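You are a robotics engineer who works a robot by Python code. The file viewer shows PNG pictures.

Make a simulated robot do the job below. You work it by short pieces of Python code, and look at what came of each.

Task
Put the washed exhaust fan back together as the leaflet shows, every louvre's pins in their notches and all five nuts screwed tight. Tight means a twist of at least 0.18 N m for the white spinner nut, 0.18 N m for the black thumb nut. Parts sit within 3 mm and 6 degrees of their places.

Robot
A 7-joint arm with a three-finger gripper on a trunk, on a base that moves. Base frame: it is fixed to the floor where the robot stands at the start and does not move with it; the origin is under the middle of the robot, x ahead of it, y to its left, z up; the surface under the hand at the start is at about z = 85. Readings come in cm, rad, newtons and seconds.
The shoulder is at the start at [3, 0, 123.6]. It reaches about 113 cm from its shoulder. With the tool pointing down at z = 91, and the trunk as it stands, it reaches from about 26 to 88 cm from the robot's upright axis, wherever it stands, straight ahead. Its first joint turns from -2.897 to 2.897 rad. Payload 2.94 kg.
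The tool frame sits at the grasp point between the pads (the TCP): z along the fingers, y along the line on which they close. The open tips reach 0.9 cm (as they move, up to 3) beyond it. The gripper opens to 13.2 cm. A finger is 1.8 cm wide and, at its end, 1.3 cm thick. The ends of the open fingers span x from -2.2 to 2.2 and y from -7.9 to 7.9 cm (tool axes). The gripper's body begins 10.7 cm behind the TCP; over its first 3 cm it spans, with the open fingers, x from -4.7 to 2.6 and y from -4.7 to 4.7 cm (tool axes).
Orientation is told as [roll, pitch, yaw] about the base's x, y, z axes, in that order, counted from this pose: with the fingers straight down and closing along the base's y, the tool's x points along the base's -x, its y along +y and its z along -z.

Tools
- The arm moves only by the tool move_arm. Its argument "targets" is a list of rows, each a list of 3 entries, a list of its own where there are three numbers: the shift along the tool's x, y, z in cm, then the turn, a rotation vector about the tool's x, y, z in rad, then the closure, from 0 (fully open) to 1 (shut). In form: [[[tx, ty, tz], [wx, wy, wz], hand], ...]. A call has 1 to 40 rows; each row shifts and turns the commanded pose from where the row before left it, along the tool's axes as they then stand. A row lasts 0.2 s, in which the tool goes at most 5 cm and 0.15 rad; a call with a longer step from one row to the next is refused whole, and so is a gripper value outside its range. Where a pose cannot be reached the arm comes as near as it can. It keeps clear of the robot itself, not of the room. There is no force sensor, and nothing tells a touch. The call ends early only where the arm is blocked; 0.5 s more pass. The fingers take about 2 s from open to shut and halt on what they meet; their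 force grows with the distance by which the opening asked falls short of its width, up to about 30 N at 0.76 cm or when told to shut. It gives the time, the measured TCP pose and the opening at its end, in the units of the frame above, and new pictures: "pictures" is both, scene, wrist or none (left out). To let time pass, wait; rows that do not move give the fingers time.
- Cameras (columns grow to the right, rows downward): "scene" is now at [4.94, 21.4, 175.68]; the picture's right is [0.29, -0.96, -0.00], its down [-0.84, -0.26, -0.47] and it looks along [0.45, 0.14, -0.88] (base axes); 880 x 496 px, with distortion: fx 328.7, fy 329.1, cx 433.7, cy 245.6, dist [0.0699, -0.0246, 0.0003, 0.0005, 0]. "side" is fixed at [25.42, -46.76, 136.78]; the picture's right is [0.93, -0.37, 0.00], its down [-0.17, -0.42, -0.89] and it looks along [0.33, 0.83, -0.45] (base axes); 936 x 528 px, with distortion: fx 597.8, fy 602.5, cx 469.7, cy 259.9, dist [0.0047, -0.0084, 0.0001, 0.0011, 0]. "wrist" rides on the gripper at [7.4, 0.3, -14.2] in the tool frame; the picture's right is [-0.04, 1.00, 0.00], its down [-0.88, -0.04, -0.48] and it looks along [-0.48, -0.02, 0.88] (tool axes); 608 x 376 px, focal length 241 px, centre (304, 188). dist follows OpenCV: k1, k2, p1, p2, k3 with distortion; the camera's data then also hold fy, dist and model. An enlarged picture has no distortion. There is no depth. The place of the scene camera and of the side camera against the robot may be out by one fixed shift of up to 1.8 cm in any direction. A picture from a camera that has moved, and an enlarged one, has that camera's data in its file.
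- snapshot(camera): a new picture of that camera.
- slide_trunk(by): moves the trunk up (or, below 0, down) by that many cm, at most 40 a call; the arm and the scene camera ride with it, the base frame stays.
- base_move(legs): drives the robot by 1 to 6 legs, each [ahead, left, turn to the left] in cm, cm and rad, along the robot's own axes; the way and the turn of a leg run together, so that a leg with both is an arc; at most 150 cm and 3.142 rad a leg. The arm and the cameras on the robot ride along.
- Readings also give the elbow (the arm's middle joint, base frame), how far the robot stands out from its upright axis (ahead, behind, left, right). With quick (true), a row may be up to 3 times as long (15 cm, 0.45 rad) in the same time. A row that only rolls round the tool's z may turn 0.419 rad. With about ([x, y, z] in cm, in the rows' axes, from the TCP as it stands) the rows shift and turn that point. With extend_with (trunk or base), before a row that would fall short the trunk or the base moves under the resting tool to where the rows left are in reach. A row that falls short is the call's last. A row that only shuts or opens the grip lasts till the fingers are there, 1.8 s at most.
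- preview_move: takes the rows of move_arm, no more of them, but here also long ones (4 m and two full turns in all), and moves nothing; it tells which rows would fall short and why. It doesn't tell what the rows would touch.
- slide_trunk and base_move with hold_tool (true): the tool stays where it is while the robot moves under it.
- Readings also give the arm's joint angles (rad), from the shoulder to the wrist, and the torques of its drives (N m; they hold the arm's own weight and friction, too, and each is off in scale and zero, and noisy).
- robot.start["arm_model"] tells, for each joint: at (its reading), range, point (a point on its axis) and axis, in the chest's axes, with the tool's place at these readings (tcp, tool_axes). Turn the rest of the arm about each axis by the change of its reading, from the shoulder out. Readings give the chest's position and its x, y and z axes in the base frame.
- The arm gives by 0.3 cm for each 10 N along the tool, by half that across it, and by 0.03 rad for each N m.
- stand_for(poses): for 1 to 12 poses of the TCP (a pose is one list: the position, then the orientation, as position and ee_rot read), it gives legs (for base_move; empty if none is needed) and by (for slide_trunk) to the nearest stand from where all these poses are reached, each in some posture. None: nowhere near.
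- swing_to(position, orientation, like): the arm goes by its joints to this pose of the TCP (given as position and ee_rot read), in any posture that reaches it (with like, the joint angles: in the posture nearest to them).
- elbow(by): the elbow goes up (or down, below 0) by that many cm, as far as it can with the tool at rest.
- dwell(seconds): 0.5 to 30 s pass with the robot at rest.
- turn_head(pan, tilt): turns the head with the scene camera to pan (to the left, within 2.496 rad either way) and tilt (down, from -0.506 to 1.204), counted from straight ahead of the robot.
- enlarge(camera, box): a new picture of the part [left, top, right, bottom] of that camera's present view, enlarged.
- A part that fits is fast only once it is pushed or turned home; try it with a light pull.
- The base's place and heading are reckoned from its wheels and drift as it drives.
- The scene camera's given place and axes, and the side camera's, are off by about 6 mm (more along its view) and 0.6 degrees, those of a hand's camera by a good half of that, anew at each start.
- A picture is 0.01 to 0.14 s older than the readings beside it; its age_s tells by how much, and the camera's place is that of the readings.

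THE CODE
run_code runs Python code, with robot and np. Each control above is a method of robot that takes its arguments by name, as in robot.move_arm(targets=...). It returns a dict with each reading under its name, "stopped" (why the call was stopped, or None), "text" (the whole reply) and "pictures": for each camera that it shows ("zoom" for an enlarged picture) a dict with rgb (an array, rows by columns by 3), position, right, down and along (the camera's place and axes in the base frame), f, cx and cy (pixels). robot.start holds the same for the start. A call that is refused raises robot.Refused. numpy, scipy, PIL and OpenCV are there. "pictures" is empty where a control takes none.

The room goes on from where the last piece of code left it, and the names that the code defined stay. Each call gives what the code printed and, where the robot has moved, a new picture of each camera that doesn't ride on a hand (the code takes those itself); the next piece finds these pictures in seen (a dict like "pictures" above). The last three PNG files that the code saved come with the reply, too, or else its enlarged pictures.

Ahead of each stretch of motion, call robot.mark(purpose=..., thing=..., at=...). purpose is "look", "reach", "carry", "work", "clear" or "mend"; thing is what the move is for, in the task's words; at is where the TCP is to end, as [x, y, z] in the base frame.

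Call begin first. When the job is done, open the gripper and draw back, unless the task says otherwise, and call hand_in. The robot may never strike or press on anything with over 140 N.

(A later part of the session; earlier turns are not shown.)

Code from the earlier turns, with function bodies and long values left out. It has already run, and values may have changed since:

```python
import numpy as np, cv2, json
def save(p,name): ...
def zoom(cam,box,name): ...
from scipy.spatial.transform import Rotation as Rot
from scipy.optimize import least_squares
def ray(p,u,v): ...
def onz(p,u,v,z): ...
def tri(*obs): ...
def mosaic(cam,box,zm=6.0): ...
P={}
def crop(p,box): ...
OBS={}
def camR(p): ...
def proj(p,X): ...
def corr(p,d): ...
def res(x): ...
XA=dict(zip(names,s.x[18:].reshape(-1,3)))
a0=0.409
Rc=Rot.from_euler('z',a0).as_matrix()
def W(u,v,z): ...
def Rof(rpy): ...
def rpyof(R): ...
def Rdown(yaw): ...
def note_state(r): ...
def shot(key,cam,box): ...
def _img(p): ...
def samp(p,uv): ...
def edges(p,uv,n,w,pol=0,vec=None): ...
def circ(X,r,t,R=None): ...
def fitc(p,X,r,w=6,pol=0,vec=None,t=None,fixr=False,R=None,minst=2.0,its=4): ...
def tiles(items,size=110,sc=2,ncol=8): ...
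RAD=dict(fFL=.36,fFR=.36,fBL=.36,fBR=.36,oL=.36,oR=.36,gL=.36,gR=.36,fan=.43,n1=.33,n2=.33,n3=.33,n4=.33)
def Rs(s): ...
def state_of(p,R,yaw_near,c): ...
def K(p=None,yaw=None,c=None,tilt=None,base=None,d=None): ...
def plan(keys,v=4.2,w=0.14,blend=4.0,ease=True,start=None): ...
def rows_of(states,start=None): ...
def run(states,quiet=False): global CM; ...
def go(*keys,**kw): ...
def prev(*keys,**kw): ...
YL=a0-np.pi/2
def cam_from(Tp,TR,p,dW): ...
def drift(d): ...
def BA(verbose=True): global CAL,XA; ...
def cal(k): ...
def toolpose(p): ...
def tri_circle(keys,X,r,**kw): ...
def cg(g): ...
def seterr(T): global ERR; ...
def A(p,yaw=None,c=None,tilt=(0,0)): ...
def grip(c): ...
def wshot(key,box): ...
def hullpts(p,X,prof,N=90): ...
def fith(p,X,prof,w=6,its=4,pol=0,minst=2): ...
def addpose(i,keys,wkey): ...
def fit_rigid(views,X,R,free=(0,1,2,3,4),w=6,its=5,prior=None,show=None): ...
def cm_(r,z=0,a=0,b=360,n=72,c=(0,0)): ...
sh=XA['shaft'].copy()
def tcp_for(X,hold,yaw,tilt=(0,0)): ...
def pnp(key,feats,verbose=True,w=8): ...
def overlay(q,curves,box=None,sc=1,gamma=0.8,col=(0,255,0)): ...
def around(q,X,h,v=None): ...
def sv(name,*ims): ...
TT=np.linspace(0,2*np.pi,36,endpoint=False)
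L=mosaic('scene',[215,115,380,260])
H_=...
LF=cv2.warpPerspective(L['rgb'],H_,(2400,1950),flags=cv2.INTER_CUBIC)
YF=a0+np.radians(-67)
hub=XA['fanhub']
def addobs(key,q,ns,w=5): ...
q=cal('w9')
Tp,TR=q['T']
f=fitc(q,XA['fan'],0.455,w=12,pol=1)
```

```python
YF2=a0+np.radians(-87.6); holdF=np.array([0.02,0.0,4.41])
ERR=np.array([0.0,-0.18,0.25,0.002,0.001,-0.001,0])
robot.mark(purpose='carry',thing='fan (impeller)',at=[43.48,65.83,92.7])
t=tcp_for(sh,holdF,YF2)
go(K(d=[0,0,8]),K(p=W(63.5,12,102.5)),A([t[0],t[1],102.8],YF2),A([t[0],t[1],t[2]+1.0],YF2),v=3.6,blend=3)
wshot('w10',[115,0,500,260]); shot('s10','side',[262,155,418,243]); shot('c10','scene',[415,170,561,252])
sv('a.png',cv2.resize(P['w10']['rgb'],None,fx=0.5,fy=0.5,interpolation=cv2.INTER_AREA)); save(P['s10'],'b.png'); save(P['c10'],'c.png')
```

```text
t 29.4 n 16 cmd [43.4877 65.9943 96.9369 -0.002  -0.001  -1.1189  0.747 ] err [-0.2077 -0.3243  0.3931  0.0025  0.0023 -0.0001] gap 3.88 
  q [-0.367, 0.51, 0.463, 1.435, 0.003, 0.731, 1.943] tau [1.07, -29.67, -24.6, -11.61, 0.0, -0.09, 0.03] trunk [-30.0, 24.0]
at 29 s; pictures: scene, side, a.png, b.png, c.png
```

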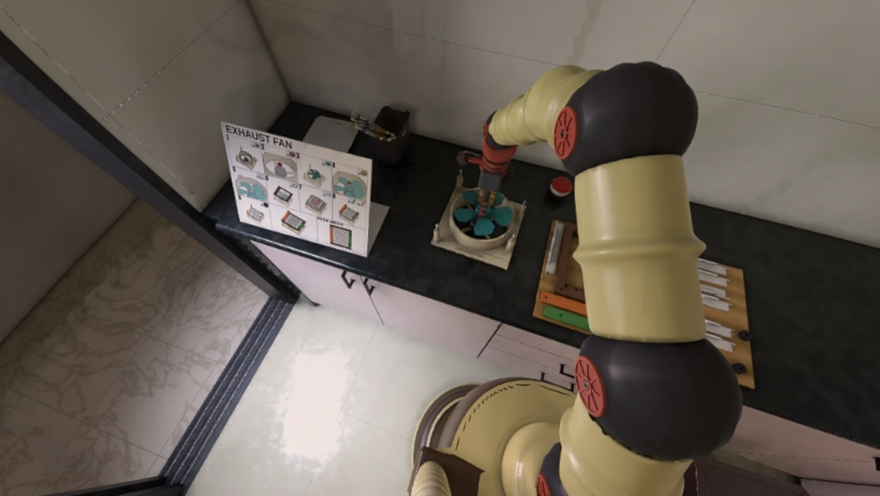

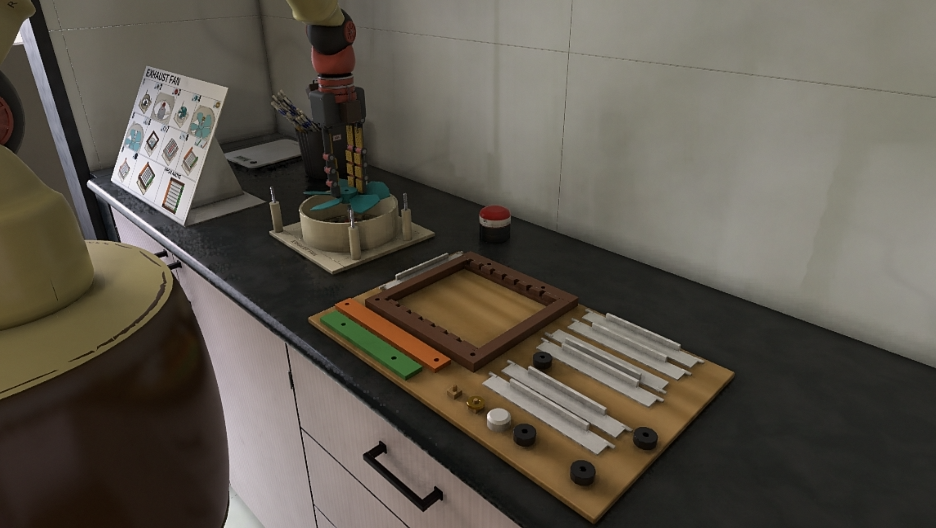

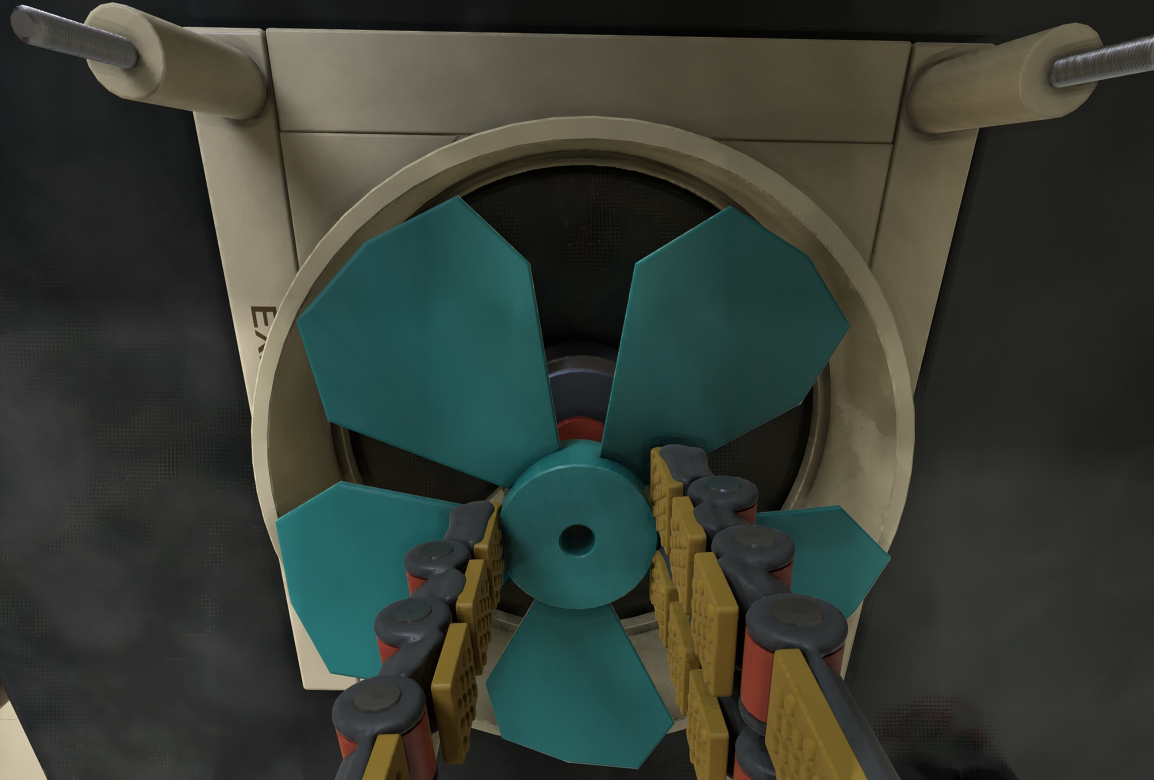

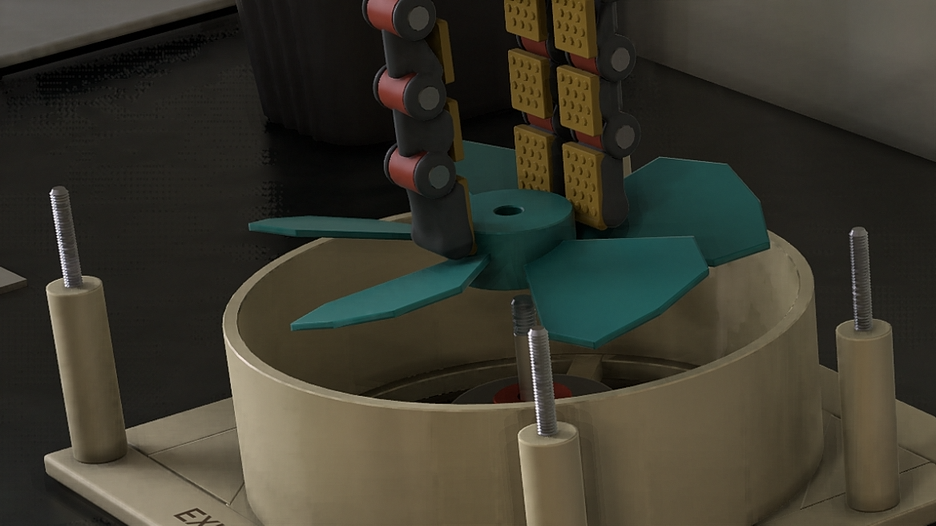

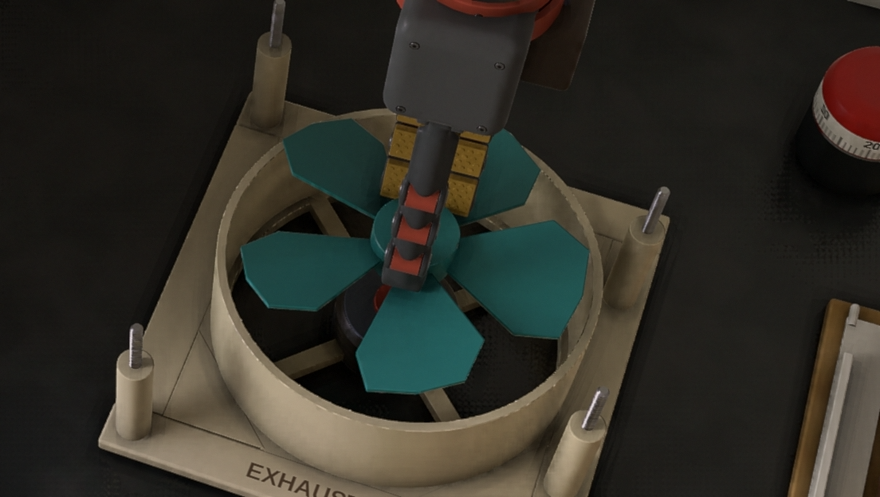

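```python
Xrim,fs=tri_circle(['w4','s4','c0','c1','w1h'],[sh[0],sh[1],91.9],9.5,w=10,t=np.linspace(0,2*np.pi,240,endpoint=False))
sv('a.png',cv2.resize(overlay(fs[0][1],[fs[0][2]['e']]),None,fx=0.5,fy=0.5,interpolation=cv2.INTER_AREA))
sv('b.png',overlay(fs[1][1],[fs[1][2]['e']]))
for n,ks in dict(sFL=['w4','s4','c0','c1','w1h'],sBL=['w4','s0a','c0','c1'],sBR=['s4','c0','c1','w1h'],sFR=['s4','c0','c1','w1h']).items():
    X,fs=tri_circle(ks,XA[n]+[0,0,-3.2],0.9,w=5); print(n,X-XA[n])
```

```text
[43.4722 65.8522 91.874 ] [66.0754 43.1321] miss [0.007 0.009 0.009 0.013 0.004] r [np.float64(9.576), np.float64(9.568), np.float64(9.584), np.float64(9.565), np.float64(9.577)] inl [np.float64(0.67), np.float64(0.81), np.float64(0.91), np.float64(0.95), np.float64(0.67)]
[29.7318 71.686  92.0909] [55.7884 53.9492] miss [0.017 0.021 0.022 0.027 0.016] r [np.float64(0.895), np.float64(0.893), np.float64(0.898), np.float64(0.897), np.float64(0.897)] inl [np.float64(0.86), np.float64(0.86), np.float64(0.85), np.float64(0.85), np.float64(0.81)]
sFL [ 0.0089  0.018  -3.3717]
[49.1744 79.6489 92.0891] [76.7942 53.5231] miss [0.019 0.008 0.034 0.017] r [np.float64(0.895), np.float64(0.893), np.float64(0.887), np.float64(0.901)] inl [np.float64(0.79), np.float64(0.92), np.float64(0.86), np.float64(0.83)]
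sBL [-0.0111  0.0112 -3.3772]
[53.0337 58.2902 92.0597] [71.8409 32.3913] miss [0.02  0.032 0.058 0.035] r [np.float64(0.935), np.float64(0.884), np.float64(0.89), np.float64(0.88)] inl [np.float64(0.93), np.float64(0.74), np.float64(0.83), np.float64(0.89)]
sBR [-0.0147  0.0167 -3.4033]
[41.9197 53.7261 92.1139] [59.8286 32.6236] miss [0.023 0.029 0.05  0.013] r [np.float64(0.873), np.float64(0.887), np.float64(0.908), np.float64(0.884)] inl [np.float64(0.9), np.float64(0.83), np.float64(0.88), np.float64(0.86)]
sFR [ 0.0009  0.0431 -3.352 ]
at 29 s; pictures: a.png, b.png
```

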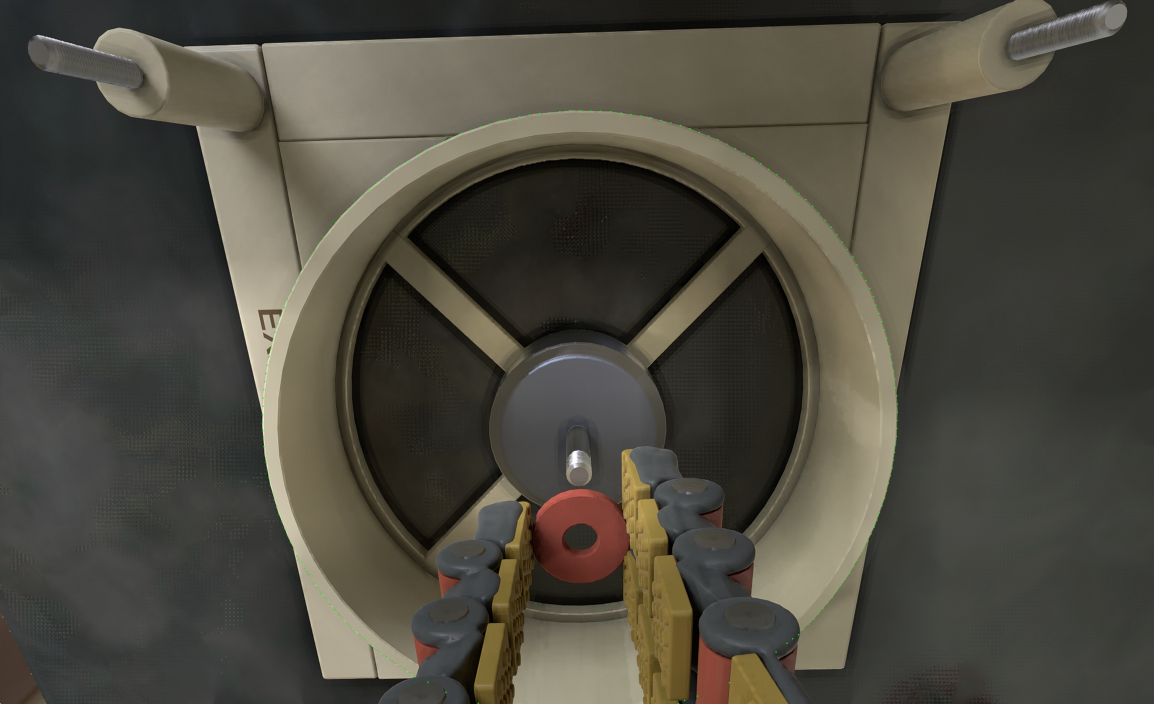

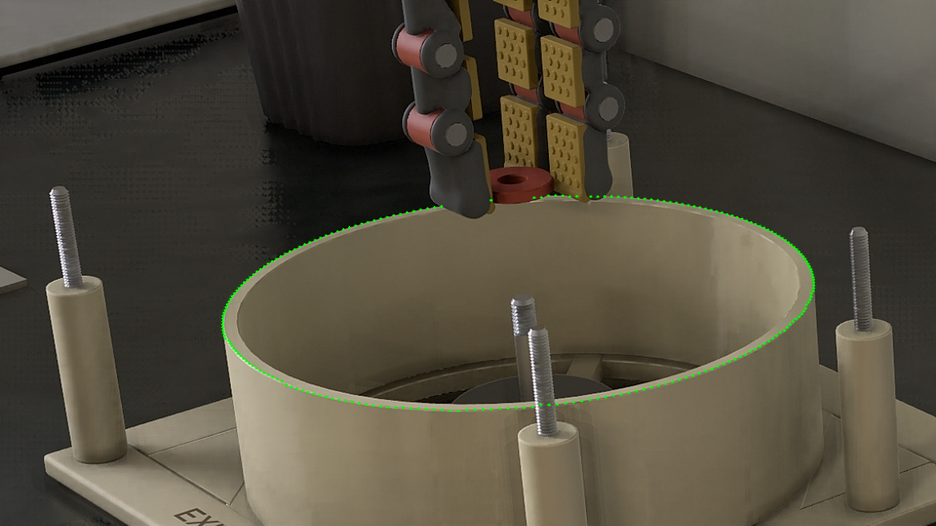

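```python
def wc(X,r,a=0,b=360,n=72):
    M,T=cm_(r,0,a,b,n); return M+np.asarray(X),T
def wl(A_,B_,n=30):
    A_,B_=np.asarray(A_,float),np.asarray(B_,float); s=np.linspace(0,1,n)[:,None]; d=(B_-A_)/np.linalg.norm(B_-A_); return A_+s*(B_-A_),np.tile(d,(n,1))
def locate(key,curves,w=12,its=5,verbose=True,sp=0.05,sr=0.0007,wt=0.5):
    p=P[key]; Tp,TR=toolpose(p); M=np.vstack([c[0] for c in curves]); Tg=np.vstack([c[1] for c in curves]); x=np.zeros(6); h,wd=p['rgb'].shape[:2]
    mk=lambda x:(Tp+x[:3],Rot.from_rotvec(x[3:]).as_matrix()@TR)
    for it in range(its):
        q=cam_from(*mk(x),p,CAL['dW']); uv=proj(q,M); tg=proj(q,M+1e-2*Tg)-uv; n=np.stack([tg[:,1],-tg[:,0]],-1); n/=np.linalg.norm(n,axis=1)[:,None]
        e,st=edges(p,uv,n,max(w*0.62**it,2.5)); ok=(st>2)&(uv[:,0]>4)&(uv[:,1]>4)&(uv[:,0]<wd-4)&(uv[:,1]<h-4)&(((M-q['position'])@q['along'])>1)
        def f(x):
            r=((proj(cam_from(*mk(x),p,CAL['dW']),M[ok])-e[ok])*n[ok]).sum(1); c=max(1.0,4*0.55**it)
            return np.r_[np.sign(r)*c*np.sqrt(np.log1p((r/c)**2))*wt,x[:3]/sp,x[3:]/sr]
        s=least_squares(f,x,x_scale=[1,1,1,.02,.02,.02]); x=s.x
    T=mk(x); q=cam_from(*T,p,CAL['dW']); q['rgb']=p['rgb']; q['_g']=_img(p); q['T']=T; q['e']=e[ok]
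    r=((proj(q,M[ok])-e[ok])*n[ok]).sum(1)
    if verbose: print('locate',key,'shift',x,'n',ok.sum(),'inl',(np.abs(r)<1).mean().round(2))
    return q
RIM=[wc([sh[0],sh[1]+0.005,91.874],9.575,n=240)]
POSTS=[wc(XA[n]+[0,0,-3.375],0.895,n=30) for n in ('sFL','sBL','sBR','sFR')]+[wc(XA[n],0.2,n=20) for n in ('sFL','sBL','sBR','sFR')]
q=locate('w10',RIM+POSTS); Tp,TR=q['T']; print(seterr(q['T']))
qs=cal('s10')
hubM=[cm_(2.08),cm_(0.455,n=36)]
def cat(L): return np.vstack([l[0] for l in L]),np.vstack([l[1] for l in L])
X,R,st,dat=fit_rigid([(q,*cat(hubM),1,0),(qs,*cat(hubM),1,0)],Tp+TR@[0.02,0,2.41],np.eye(3),w=6)
print('hub top',X,'rel shaft',(X-sh)@Rc,'tilt',Rot.from_matrix(R).as_rotvec(),st,'in tool',(X-Tp)@TR)
# blade corners at the grasp (on the tray) versus now: has the fan moved in the fingers?
q9=cal('w9')
def shiftmap(pa,pb,uvs,h=40):
    out=[]
    for u in uvs:
        ua=np.array(u,float); ub=ua+[pb['cx']-pa['cx'],pb['cy']-pa['cy']]
        g=lambda p,c:cv2.getRectSubPix(p['rgb'],(2*h,2*h),(float(c[0]),float(c[1]))).astype(np.float32)
        m=lambda im:np.clip((im[...,2]-im[...,0])/30,0,1)
        out.append(cv2.phaseCorrelate(m(g(pa,ua)),m(g(pb,ub)),cv2.createHanningWindow((2*h,2*h),cv2.CV_32F))[0])
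    return np.array(out)
off=np.array([P['w9']['cx']-P['w10']['cx'],0])
print(shiftmap(P['w9'],P['w10'],[np.array(u)*2+off for u in [(459,197),(298,320),(730,207),(849,326),(890,558),(638,768),(277,520)]]))
sv('a.png',overlay(q,[dat[0][2]],around(q,X,220),1.3),overlay(qs,[dat[1][2][::2]],around(qs,X+[0,0,-1.5],100),3))
```

```text
locate w10 shift [-0.0058  0.0224 -0.0501  0.0005  0.0002  0.0003] n 252 inl 0.71
[-0.1582 -0.202   0.3178  0.0026  0.0023  0.0008  0.    ]
hub top [43.2932 65.7984 94.857 ] rel shaft [-0.1839  0.0428  3.0801] tilt [-0.0049  0.004  -0.    ] [(108, 0.39), (88, 0.29)] in tool [ 0.0187 -0.0279  2.3978]
[[ 0.0932 -0.9079]
 [ 1.154   0.7726]
 [-0.2162  0.1692]
 [-0.6794  0.4371]
 [ 0.6318 -0.0388]
 [ 0.6545  1.1496]
 [-0.1711  0.7085]]
at 29 s; pictures: a.png
```

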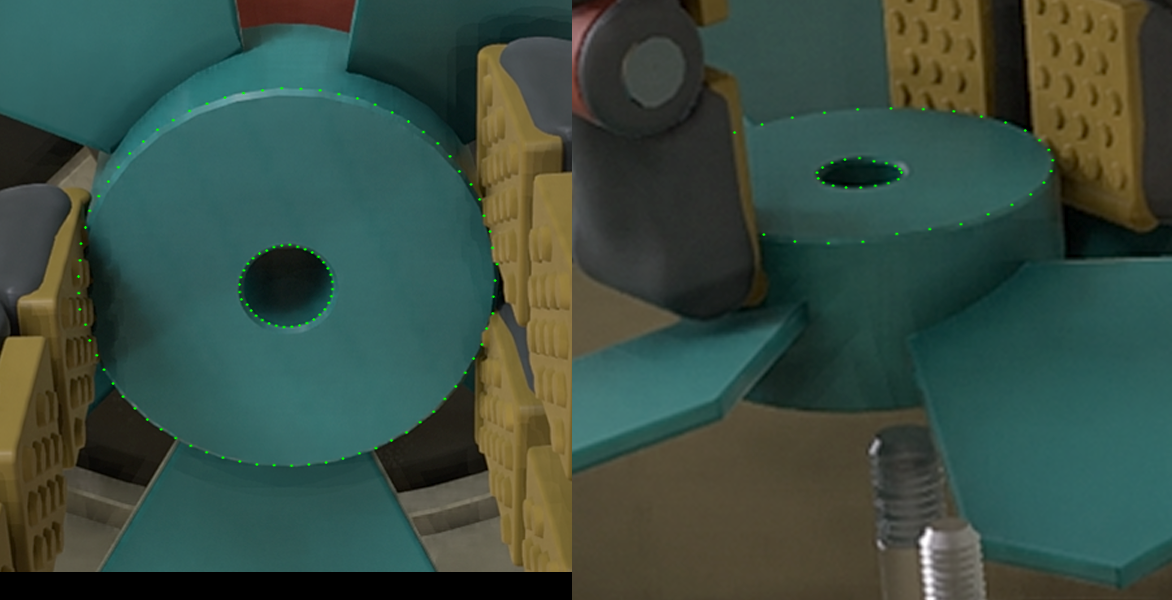

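```python
hubT=(X-Tp)@TR
run([K(d=W(0.2,-0.05,-0.45)),K(d=W(0.2,-0.05,-0.8))])
def fancheck(key):
    wshot(key,[115,0,500,215]); shot('s'+key[1:],'side',[262,155,418,243])
    q=locate(key,RIM+POSTS); Tp,TR=q['T']; qs=cal('s'+key[1:]); print('ERR',seterr(q['T']))
    X,R,st,dat=fit_rigid([(q,*cat(hubM),1,0),(qs,*cat(hubM),1,0)],Tp+TR@hubT,np.eye(3),w=5)
    print('hub rel shaft',(X-sh)@Rc,'tilt',Rot.from_matrix(R).as_rotvec(),st,'in tool',(X-Tp)@TR); return q,qs,X
q,qs,X=fancheck('w11')
```

```text
t 30.2 n 2 cmd [43.6911 66.028  96.1369 -0.002  -0.001  -1.1189  0.747 ] err [-0.0711 -0.238   0.2431  0.0033  0.0005 -0.0001] gap 3.88 
  q [-0.365, 0.525, 0.466, 1.424, 0.003, 0.721, 1.939] tau [1.19, -29.35, -24.16, -11.4, 0.0, -0.28, 0.02] trunk [-30.0, 24.0]
locate w11 shift [-0.0335  0.0671  0.0804  0.0003  0.0002  0.0002] n 211 inl 0.77
ERR [-0.0684 -0.1548  0.2816  0.0033  0.0009  0.0007  0.    ]
hub rel shaft [0.121  0.0018 2.2448] tilt [-0.0054  0.0047  0.    ] [(108, 0.4), (90, 0.25)] in tool [ 0.0199 -0.0276  2.3968]
at 30 s; pictures: scene, side, 326_zoom.png, 327_zoom.png, 328_zoom.png
```

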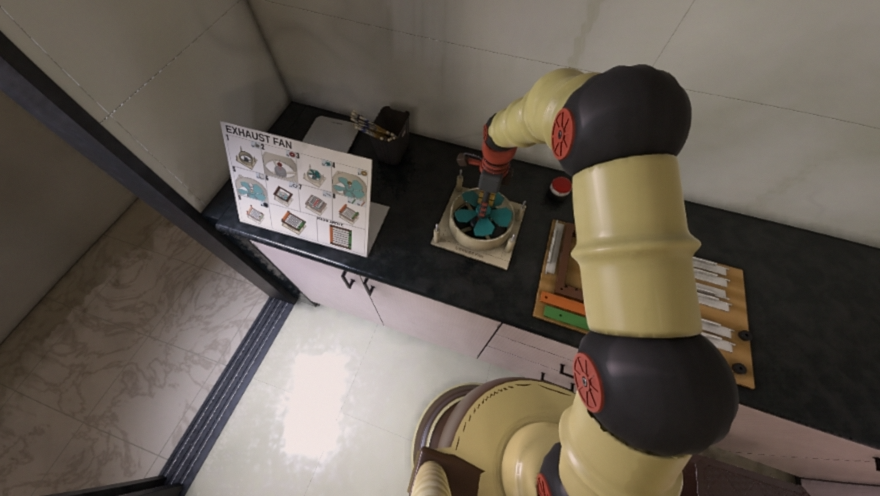

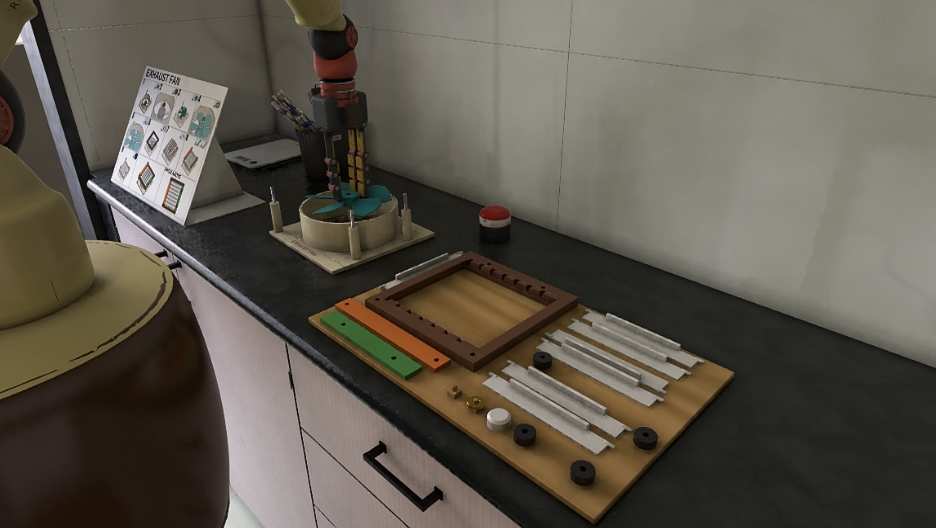

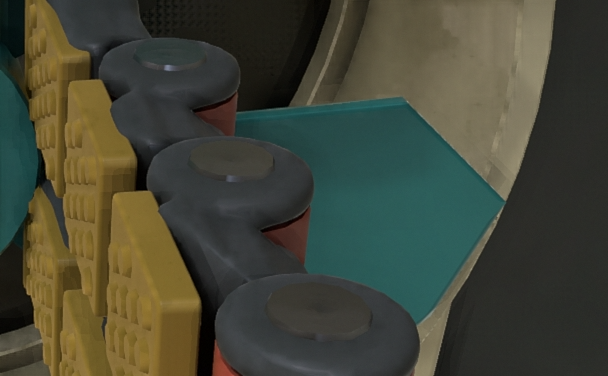

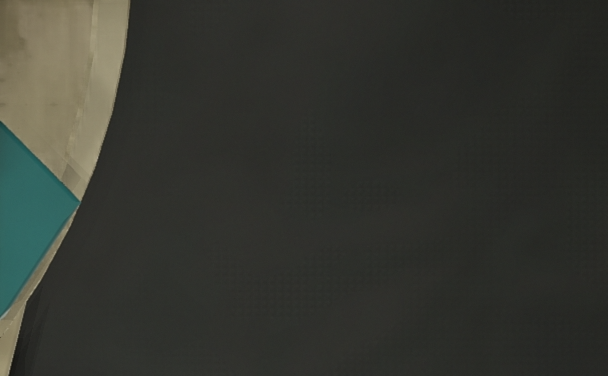

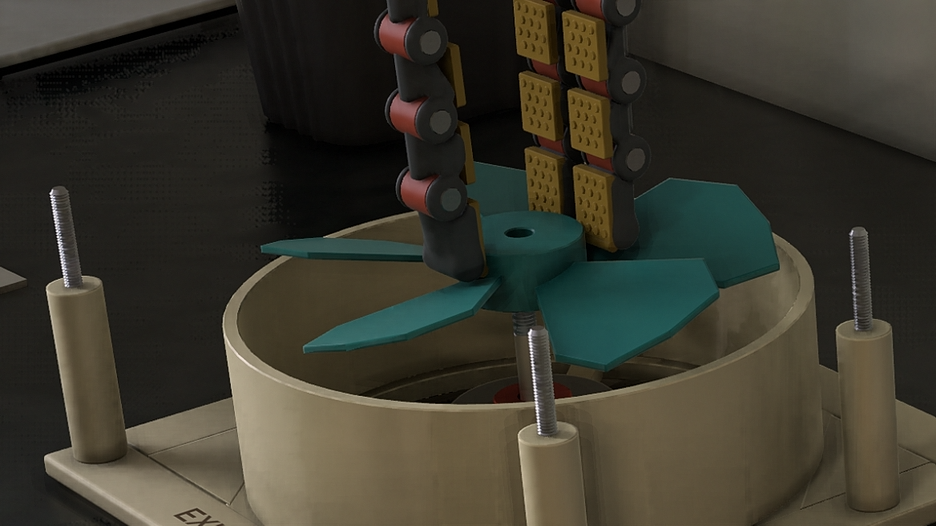

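```python
def blank(): sv('a.png',np.zeros((8,8,3),np.uint8))
d=W(-0.07,0.01,0)
run([K(d=d+[0,0,-0.15]),K(d=d+[0,0,-0.45]),K(d=d+[0,0,-0.8])])
q,qs,X=fancheck('w12'); sv('a.png',overlay(qs,[],around(qs,X,280,140),1))
```

```text
t 31.0 n 3 cmd [43.6229 66.0093 95.3369 -0.002  -0.001  -1.1189  0.747 ] err [-0.1729 -0.0993  0.1731  0.0007  0.0015 -0.0001] gap 3.88 
  q [-0.367, 0.536, 0.471, 1.421, 0.003, 0.71, 1.943] tau [0.52, -30.36, -24.21, -11.28, -0.14, -0.28, 0.09] trunk [-30.0, 24.0]
locate w12 shift [0.0527 0.0134 0.0965 0.0004 0.0001 0.0003] n 204 inl 0.79
ERR [-0.1029 -0.1151  0.2758  0.0014  0.0018  0.0005  0.    ]
hub rel shaft [0.0303 0.0537 1.4323] tilt [-0.006   0.0036  0.    ] [(108, 0.44), (91, 0.34)] in tool [ 0.015  -0.0291  2.4035]
at 31 s; pictures: scene, side, a.png
```

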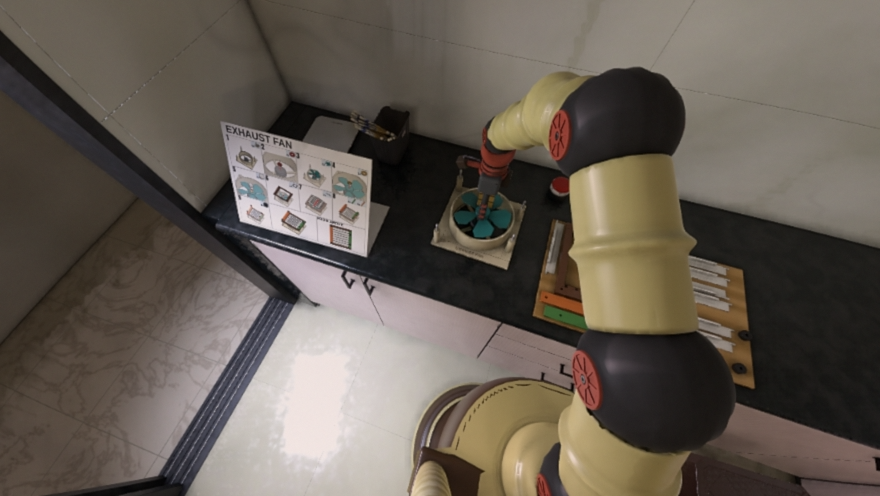

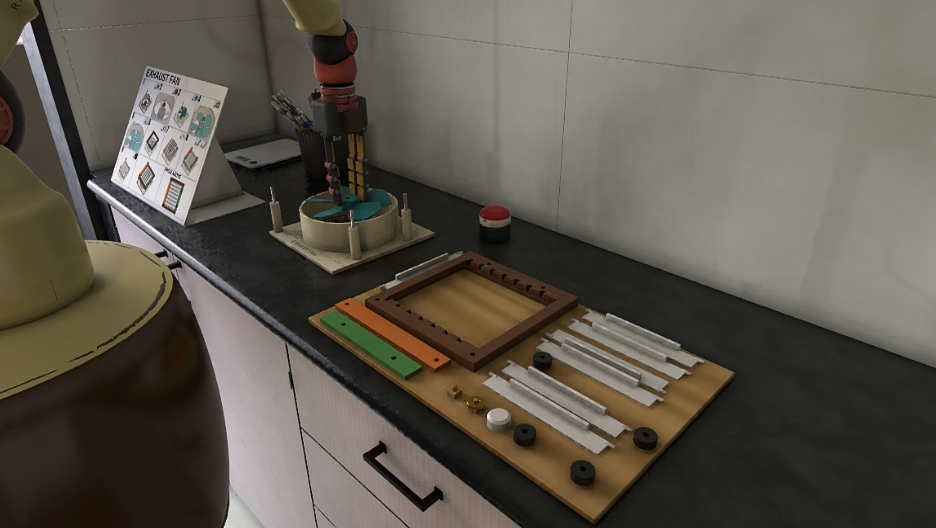

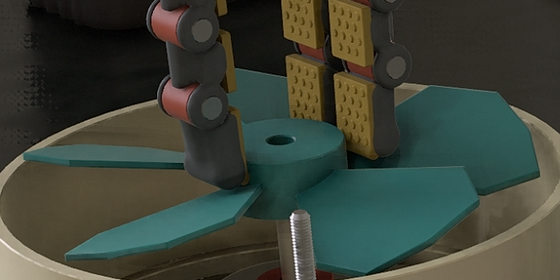

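```python
go(K(d=W(0,-0.02,-3.0)),v=1.2)
q,qs,X=fancheck('w13')
sv('a.png',overlay(q,[],around(q,X,260,200),1))
```

```text
t 32.3 n 5 cmd [43.6308 65.991  92.3369 -0.002  -0.001  -1.1189  0.747 ] err [-0.0808 -0.231   0.3031  0.0025  0.0023 -0.0001] gap 3.88 
  q [-0.365, 0.578, 0.487, 1.403, 0.003, 0.67, 1.939] tau [1.49, -29.52, -24.67, -11.99, -0.35, -0.67, 0.1] trunk [-30.0, 24.0]
locate w13 shift [-0.0113 -0.022   0.1484 -0.0001  0.0002 -0.0002] n 144 inl 0.95
ERR [-0.0717 -0.1583  0.3908  0.0018  0.003  -0.0004  0.    ]
hub rel shaft [ 0.0386 -0.0241 -1.4671] tilt [-0.0094  0.0013 -0.    ] [(108, 0.52), (89, 0.64)] in tool [ 0.0073 -0.0301  2.418 ]
at 32 s; pictures: scene, side, a.png
```

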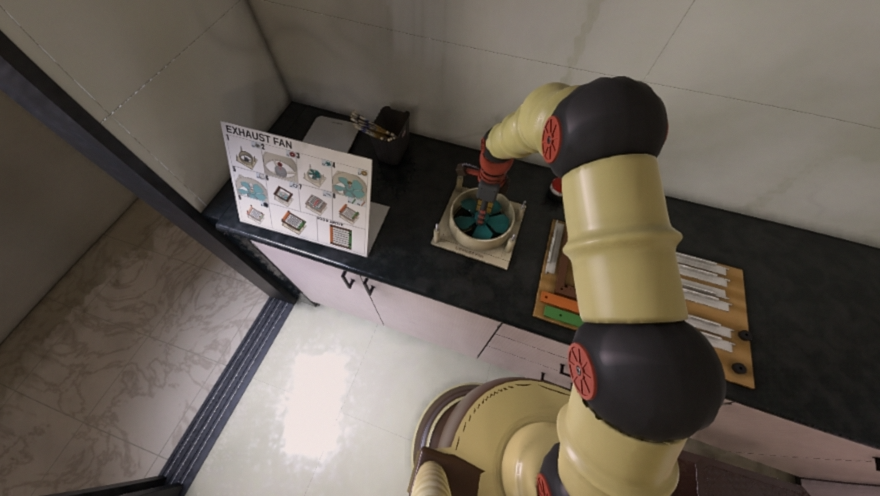

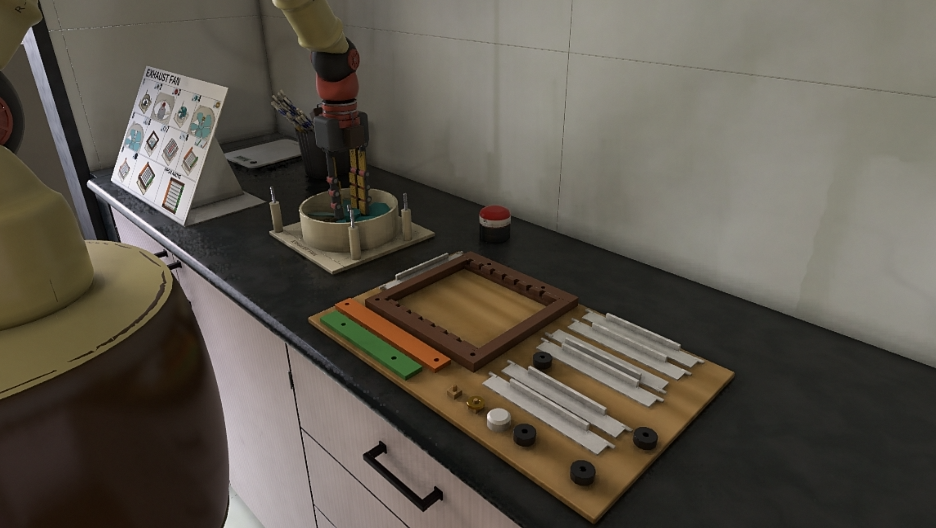

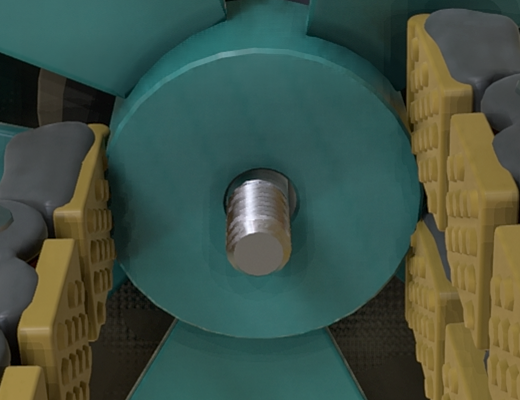

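```python
robot.mark(purpose='clear',thing='fan (impeller)',at=[43.5,65.8,92.7])
grip(cg(4.9))
q,qs,X=fancheck('w14'); HUBZ=X[2]; im0=overlay(q,[],around(q,X,260,200),1)
robot.mark(purpose='reach',thing='brass washer',at=[47.36,7.6,89.4])
ERR=np.array([-0.12,-0.15,0.28,0.002,-0.001,0.001,0]); b=XA['brass']
go(K(d=[0,0,8.5]),K(p=W(62,26,101.5),c=cg(4.2)),A([b[0],b[1],97],YL,cg(3.3)),A([b[0],b[1],91.0],YL,cg(3.3)))
wshot('w15',[245,20,440,260])
def NUTC(n): return [wc(XA[n],0.335,n=24)]
q=locate('w15',[wc(b,1.09,n=48),wc(XA['fFR'],.385,n=24),wc(XA['oR'],.385,n=24)]+NUTC('n1')+NUTC('n4')); print(seterr(q['T']),q['T'][0])
sv('a.png',im0,overlay(q,[q['e']],None,0.5))
```

```text
t 33.5 n 1 cmd [43.6308 65.991  92.3369 -0.002  -0.001  -1.1189  0.6258] err [-0.1008 -0.151   0.1331  0.0007  0.0015 -0.0001] gap 4.93 
  q [-0.365, 0.593, 0.454, 1.428, 0.002, 0.661, 1.943] tau [0.05, -29.19, -22.46, -9.84, 0.12, -0.15, 0.1] trunk [-30.0, 24.0]
locate w14 shift [ 0.0929  0.0167  0.017  -0.0001 -0.0001 -0.0001] n 139 inl 0.96
ERR [-0.0185 -0.1506  0.2541  0.0005  0.0017 -0.0001  0.    ]
hub rel shaft [ 0.0106 -0.0024 -1.5053] tilt [-0.0171  0.0268 -0.0002] [(108, 0.54), (96, 0.46)] in tool [ 0.0505 -0.1099  2.3195]
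t 39.1 n 19 cmd [47.48    7.745  90.72   -0.002   0.001  -1.1628  0.747 ] err [-0.07   -0.265   0.2    -0.0002 -0.0009 -0.0032] gap 3.38 
  q [0.705, 0.335, 0.613, 1.794, 0.0, 0.394, 0.92] tau [1.49, -23.99, -19.22, -8.56, -0.05, -0.24, 0.06] trunk [-30.0, 24.0]
locate w15 shift [ 0.0662 -0.0489 -0.019   0.0001  0.      0.0001] n 110 inl 0.85
[ 0.0231 -0.2501  0.1369  0.0005 -0.0017 -0.0024  0.    ] [47.5031  7.4949 90.8569]
at 39 s; pictures: scene, side, a.png
```

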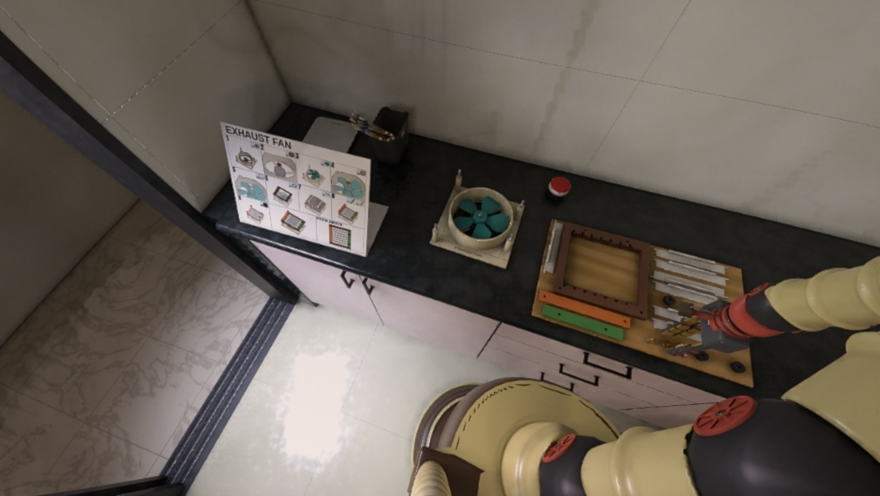

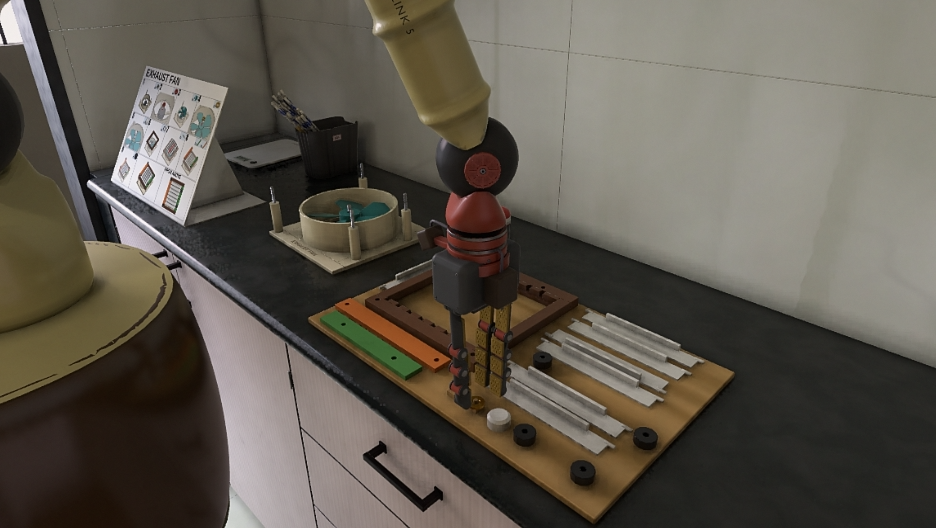

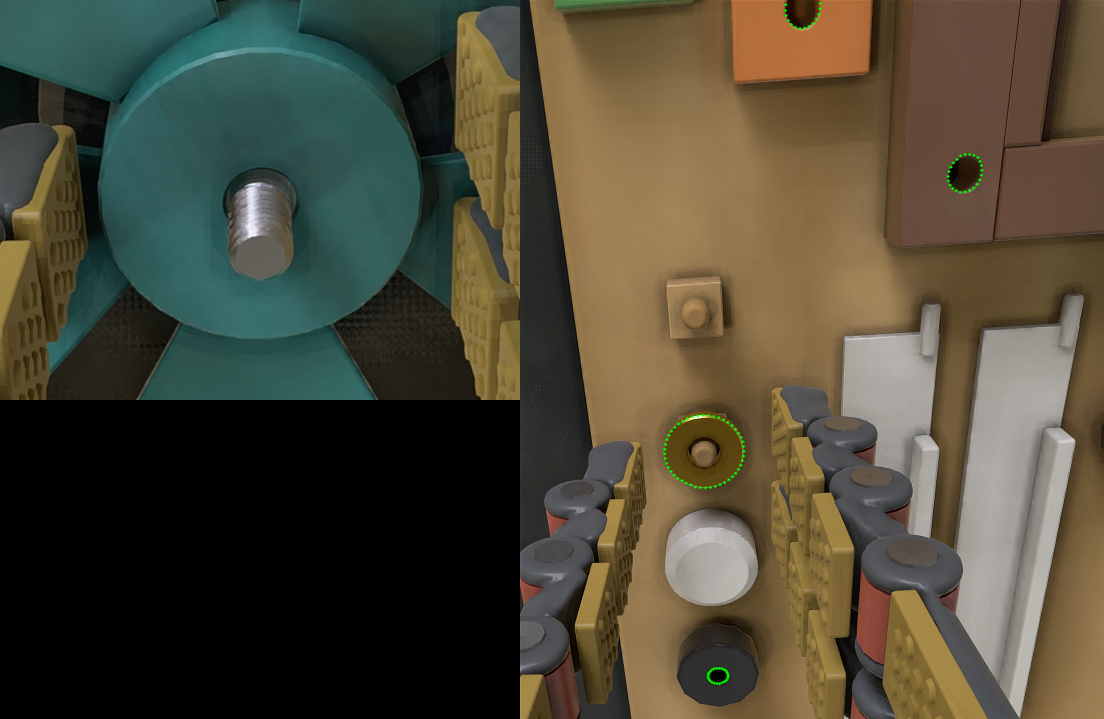

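```python
go(A([b[0],b[1],89.32],YL,cg(3.0)),v=1.5)
grip(cg(1.6))
wshot('w16',[245,20,440,260]); q=locate('w16',[wc(XA['fFR'],.385,n=24),wc(XA['oR'],.385,n=24)]+NUTC('n1')+NUTC('n4')); Tp,TR=q['T']; print(seterr(q['T']))
f=fitc(q,Tp+TR@[0,0.05,Tp[2]-87.0],1.08,w=10); hB=(f['X']-Tp)@TR; print(f['r'],f['inl'],hB)
sv('a.png',overlay(q,[f['e']],around(q,f['X'],200,170),1.5))
```

```text
t 40.0 n 3 cmd [47.3369  7.8451 89.1831 -0.0005  0.0017 -1.1594  0.7697] err [ 0.0431 -0.3151  0.0869  0.0002  0.0014  0.0024] gap 3.07 
  q [0.705, 0.363, 0.625, 1.782, 0.0, 0.37, 0.911] tau [1.2, -23.24, -20.23, -7.68, -0.02, -0.13, 0.02] trunk [-30.0, 24.0]
t 41.4 n 1 cmd [47.3369  7.8451 89.1831 -0.0005  0.0017 -1.1594  0.8758] err [ 0.0931 -0.3151  0.1269  0.0007  0.0027  0.0024] gap 2.03 
  q [0.705, 0.365, 0.623, 1.778, 0.0, 0.377, 0.911] tau [0.91, -23.36, -20.18, -7.25, -0.03, -0.25, 0.02] trunk [-30.0, 24.0]
locate w16 shift [ 0.009   0.0323 -0.0346  0.      0.      0.0001] n 53 inl 0.85
[ 0.0673 -0.2565  0.1288  0.0007  0.0038  0.0024  0.    ]
1.056575329472013 0.7916666666666666 [-0.003   0.0638  2.3118]
at 41 s; pictures: scene, side, a.png
```

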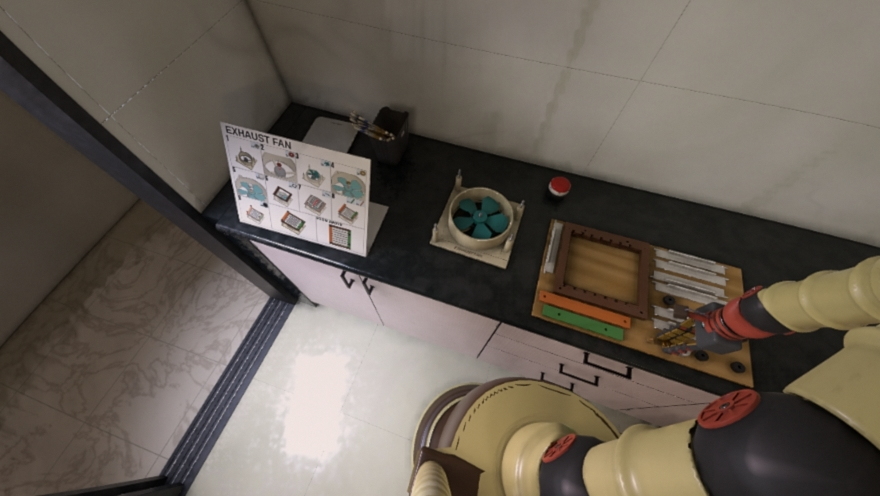

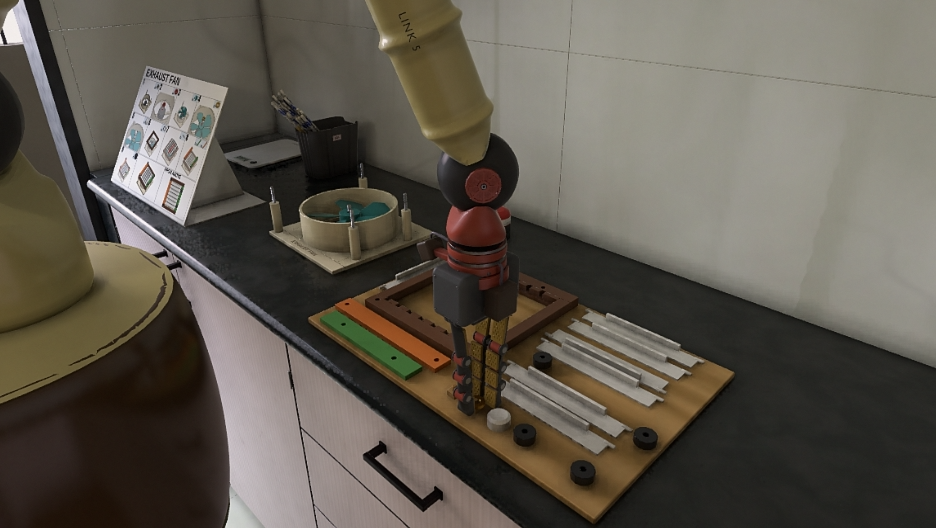

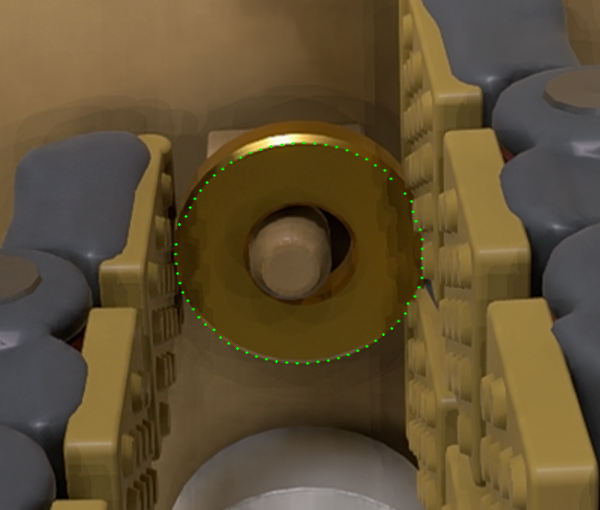

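```python
robot.mark(purpose='carry',thing='brass washer',at=[43.48,65.83,93.2])
ERR=np.array([-0.12,-0.2,0.3,0.002,0.002,0,0]); holdB=hB+[0,0,0.4]
t=tcp_for(sh,holdB,YL)
go(K(d=[-0.03,0,4.5]),K(p=W(51,2,101.5)),K(p=W(65.2,40.5,102.5)),A(t+[0,0,4],YL),A(t+[0,0,0.45],YL))
def washercheck(key,h,r):
    wshot(key,[150,0,470,215]); shot('s'+key[1:],'side',[262,155,418,243])
    q=locate(key,RIM+POSTS); Tp,TR=q['T']; print('ERR',seterr(q['T']))
    f=fitc(q,Tp+TR@h,r,w=6); print('washer top rel shaft',(f['X']-sh)@Rc,f['r'],f['inl'],(f['X']-Tp)@TR)
    qs=cal('s'+key[1:]); sv('a.png',overlay(q,[f['e'],circ(sh,0.3,TT)],around(q,f['X'],150,150),1.5),overlay(qs,[circ(f['X'],r,TT)],around(qs,f['X'],75,75),3)); return q,f['X']
q,X=washercheck('w17',hB,1.06)
```

```text
t 46.4 n 19 cmd [43.5393 66.0097 94.6386 -0.002  -0.002  -1.1618  0.8758] err [-0.3093 -0.3597 -0.1986  0.0007  0.0025  0.0048] gap 2.03 
  q [-0.367, 0.553, 0.459, 1.436, 0.002, 0.689, 1.983] tau [0.97, -30.01, -23.54, -10.75, -0.21, -0.23, 0.07] trunk [-30.0, 24.0]
locate w17 shift [0.0462 0.0359 0.1361 0.0001 0.0001 0.    ] n 149 inl 0.97
ERR [-0.219  -0.2869 -0.0342  0.0007  0.0031  0.0053  0.    ]
washer top rel shaft [-0.1209 -0.0401  0.5157] 1.055364945078649 0.8888888888888888 [-0.0014  0.0718  2.3117]
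at 46 s; pictures: scene, side, a.png
```

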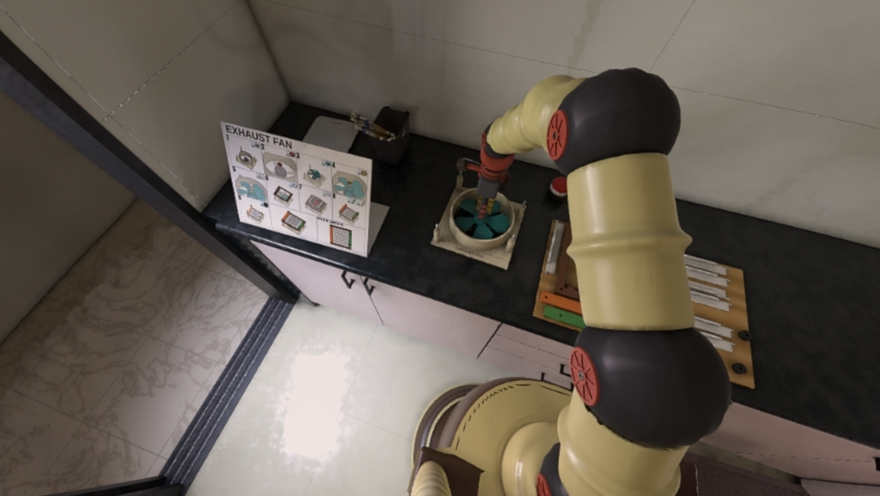

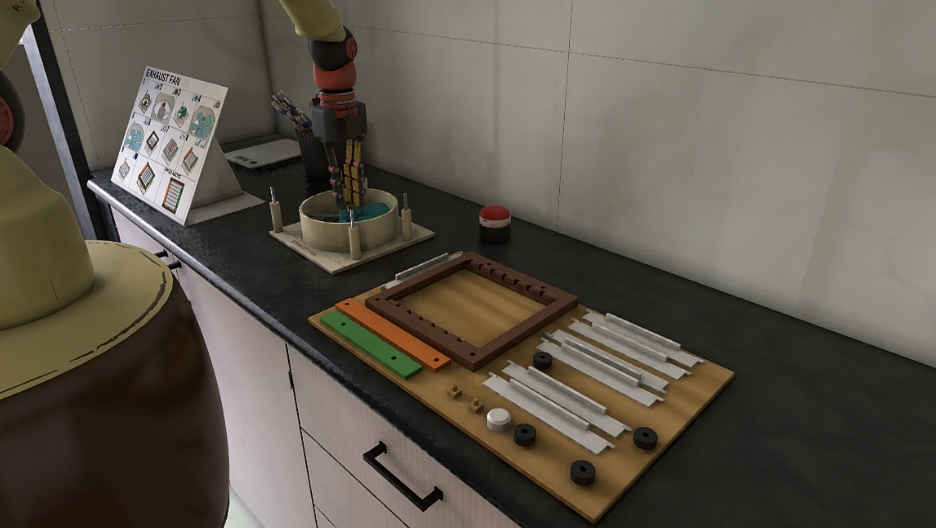

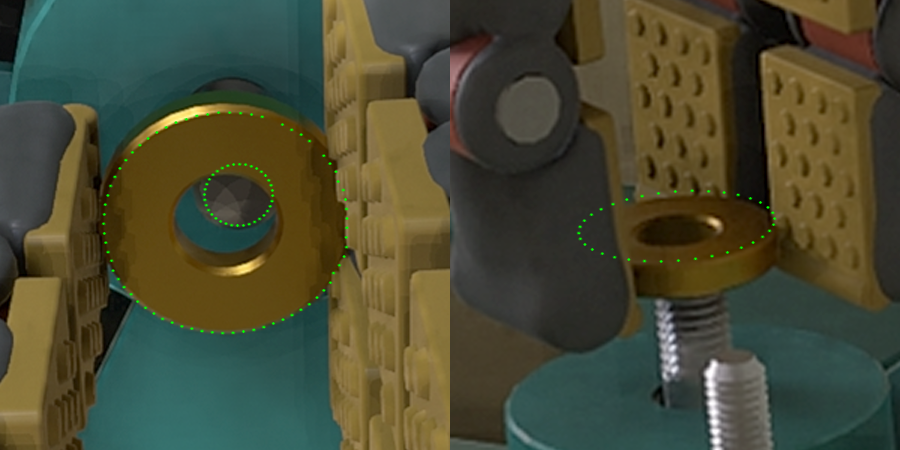

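```python
d=W(0.11,0.04,0)
run([K(d=d),K(d=d+[0,0,-0.25]),K(d=d+[0,0,-0.6]),K(d=d+[0,0,-1.0]),K(d=d+[0,0,-1.3])])
q,X=washercheck('w18',hB,1.06)
```

```text
t 47.9 n 5 cmd [43.6243 66.0902 93.3386 -0.002  -0.002  -1.1618  0.8758] err [-0.2843 -0.3402  0.0614 -0.001   0.0039  0.0058] gap 2.03 
  q [-0.367, 0.579, 0.463, 1.421, 0.003, 0.681, 1.981] tau [1.4, -30.78, -24.65, -11.89, -0.26, -0.9, 0.08] trunk [-30.0, 24.0]
locate w18 shift [ 0.0568  0.0367  0.0686 -0.      0.0002  0.    ] n 141 inl 0.97
ERR [-0.1506 -0.2317  0.043  -0.0016  0.0057  0.0054  0.    ]
washer top rel shaft [ 0.0811  0.0209 -0.7073] 1.0868543239833746 0.7916666666666666 [-0.0014  0.0867  2.3116]
at 48 s; pictures: scene, side, a.png
```

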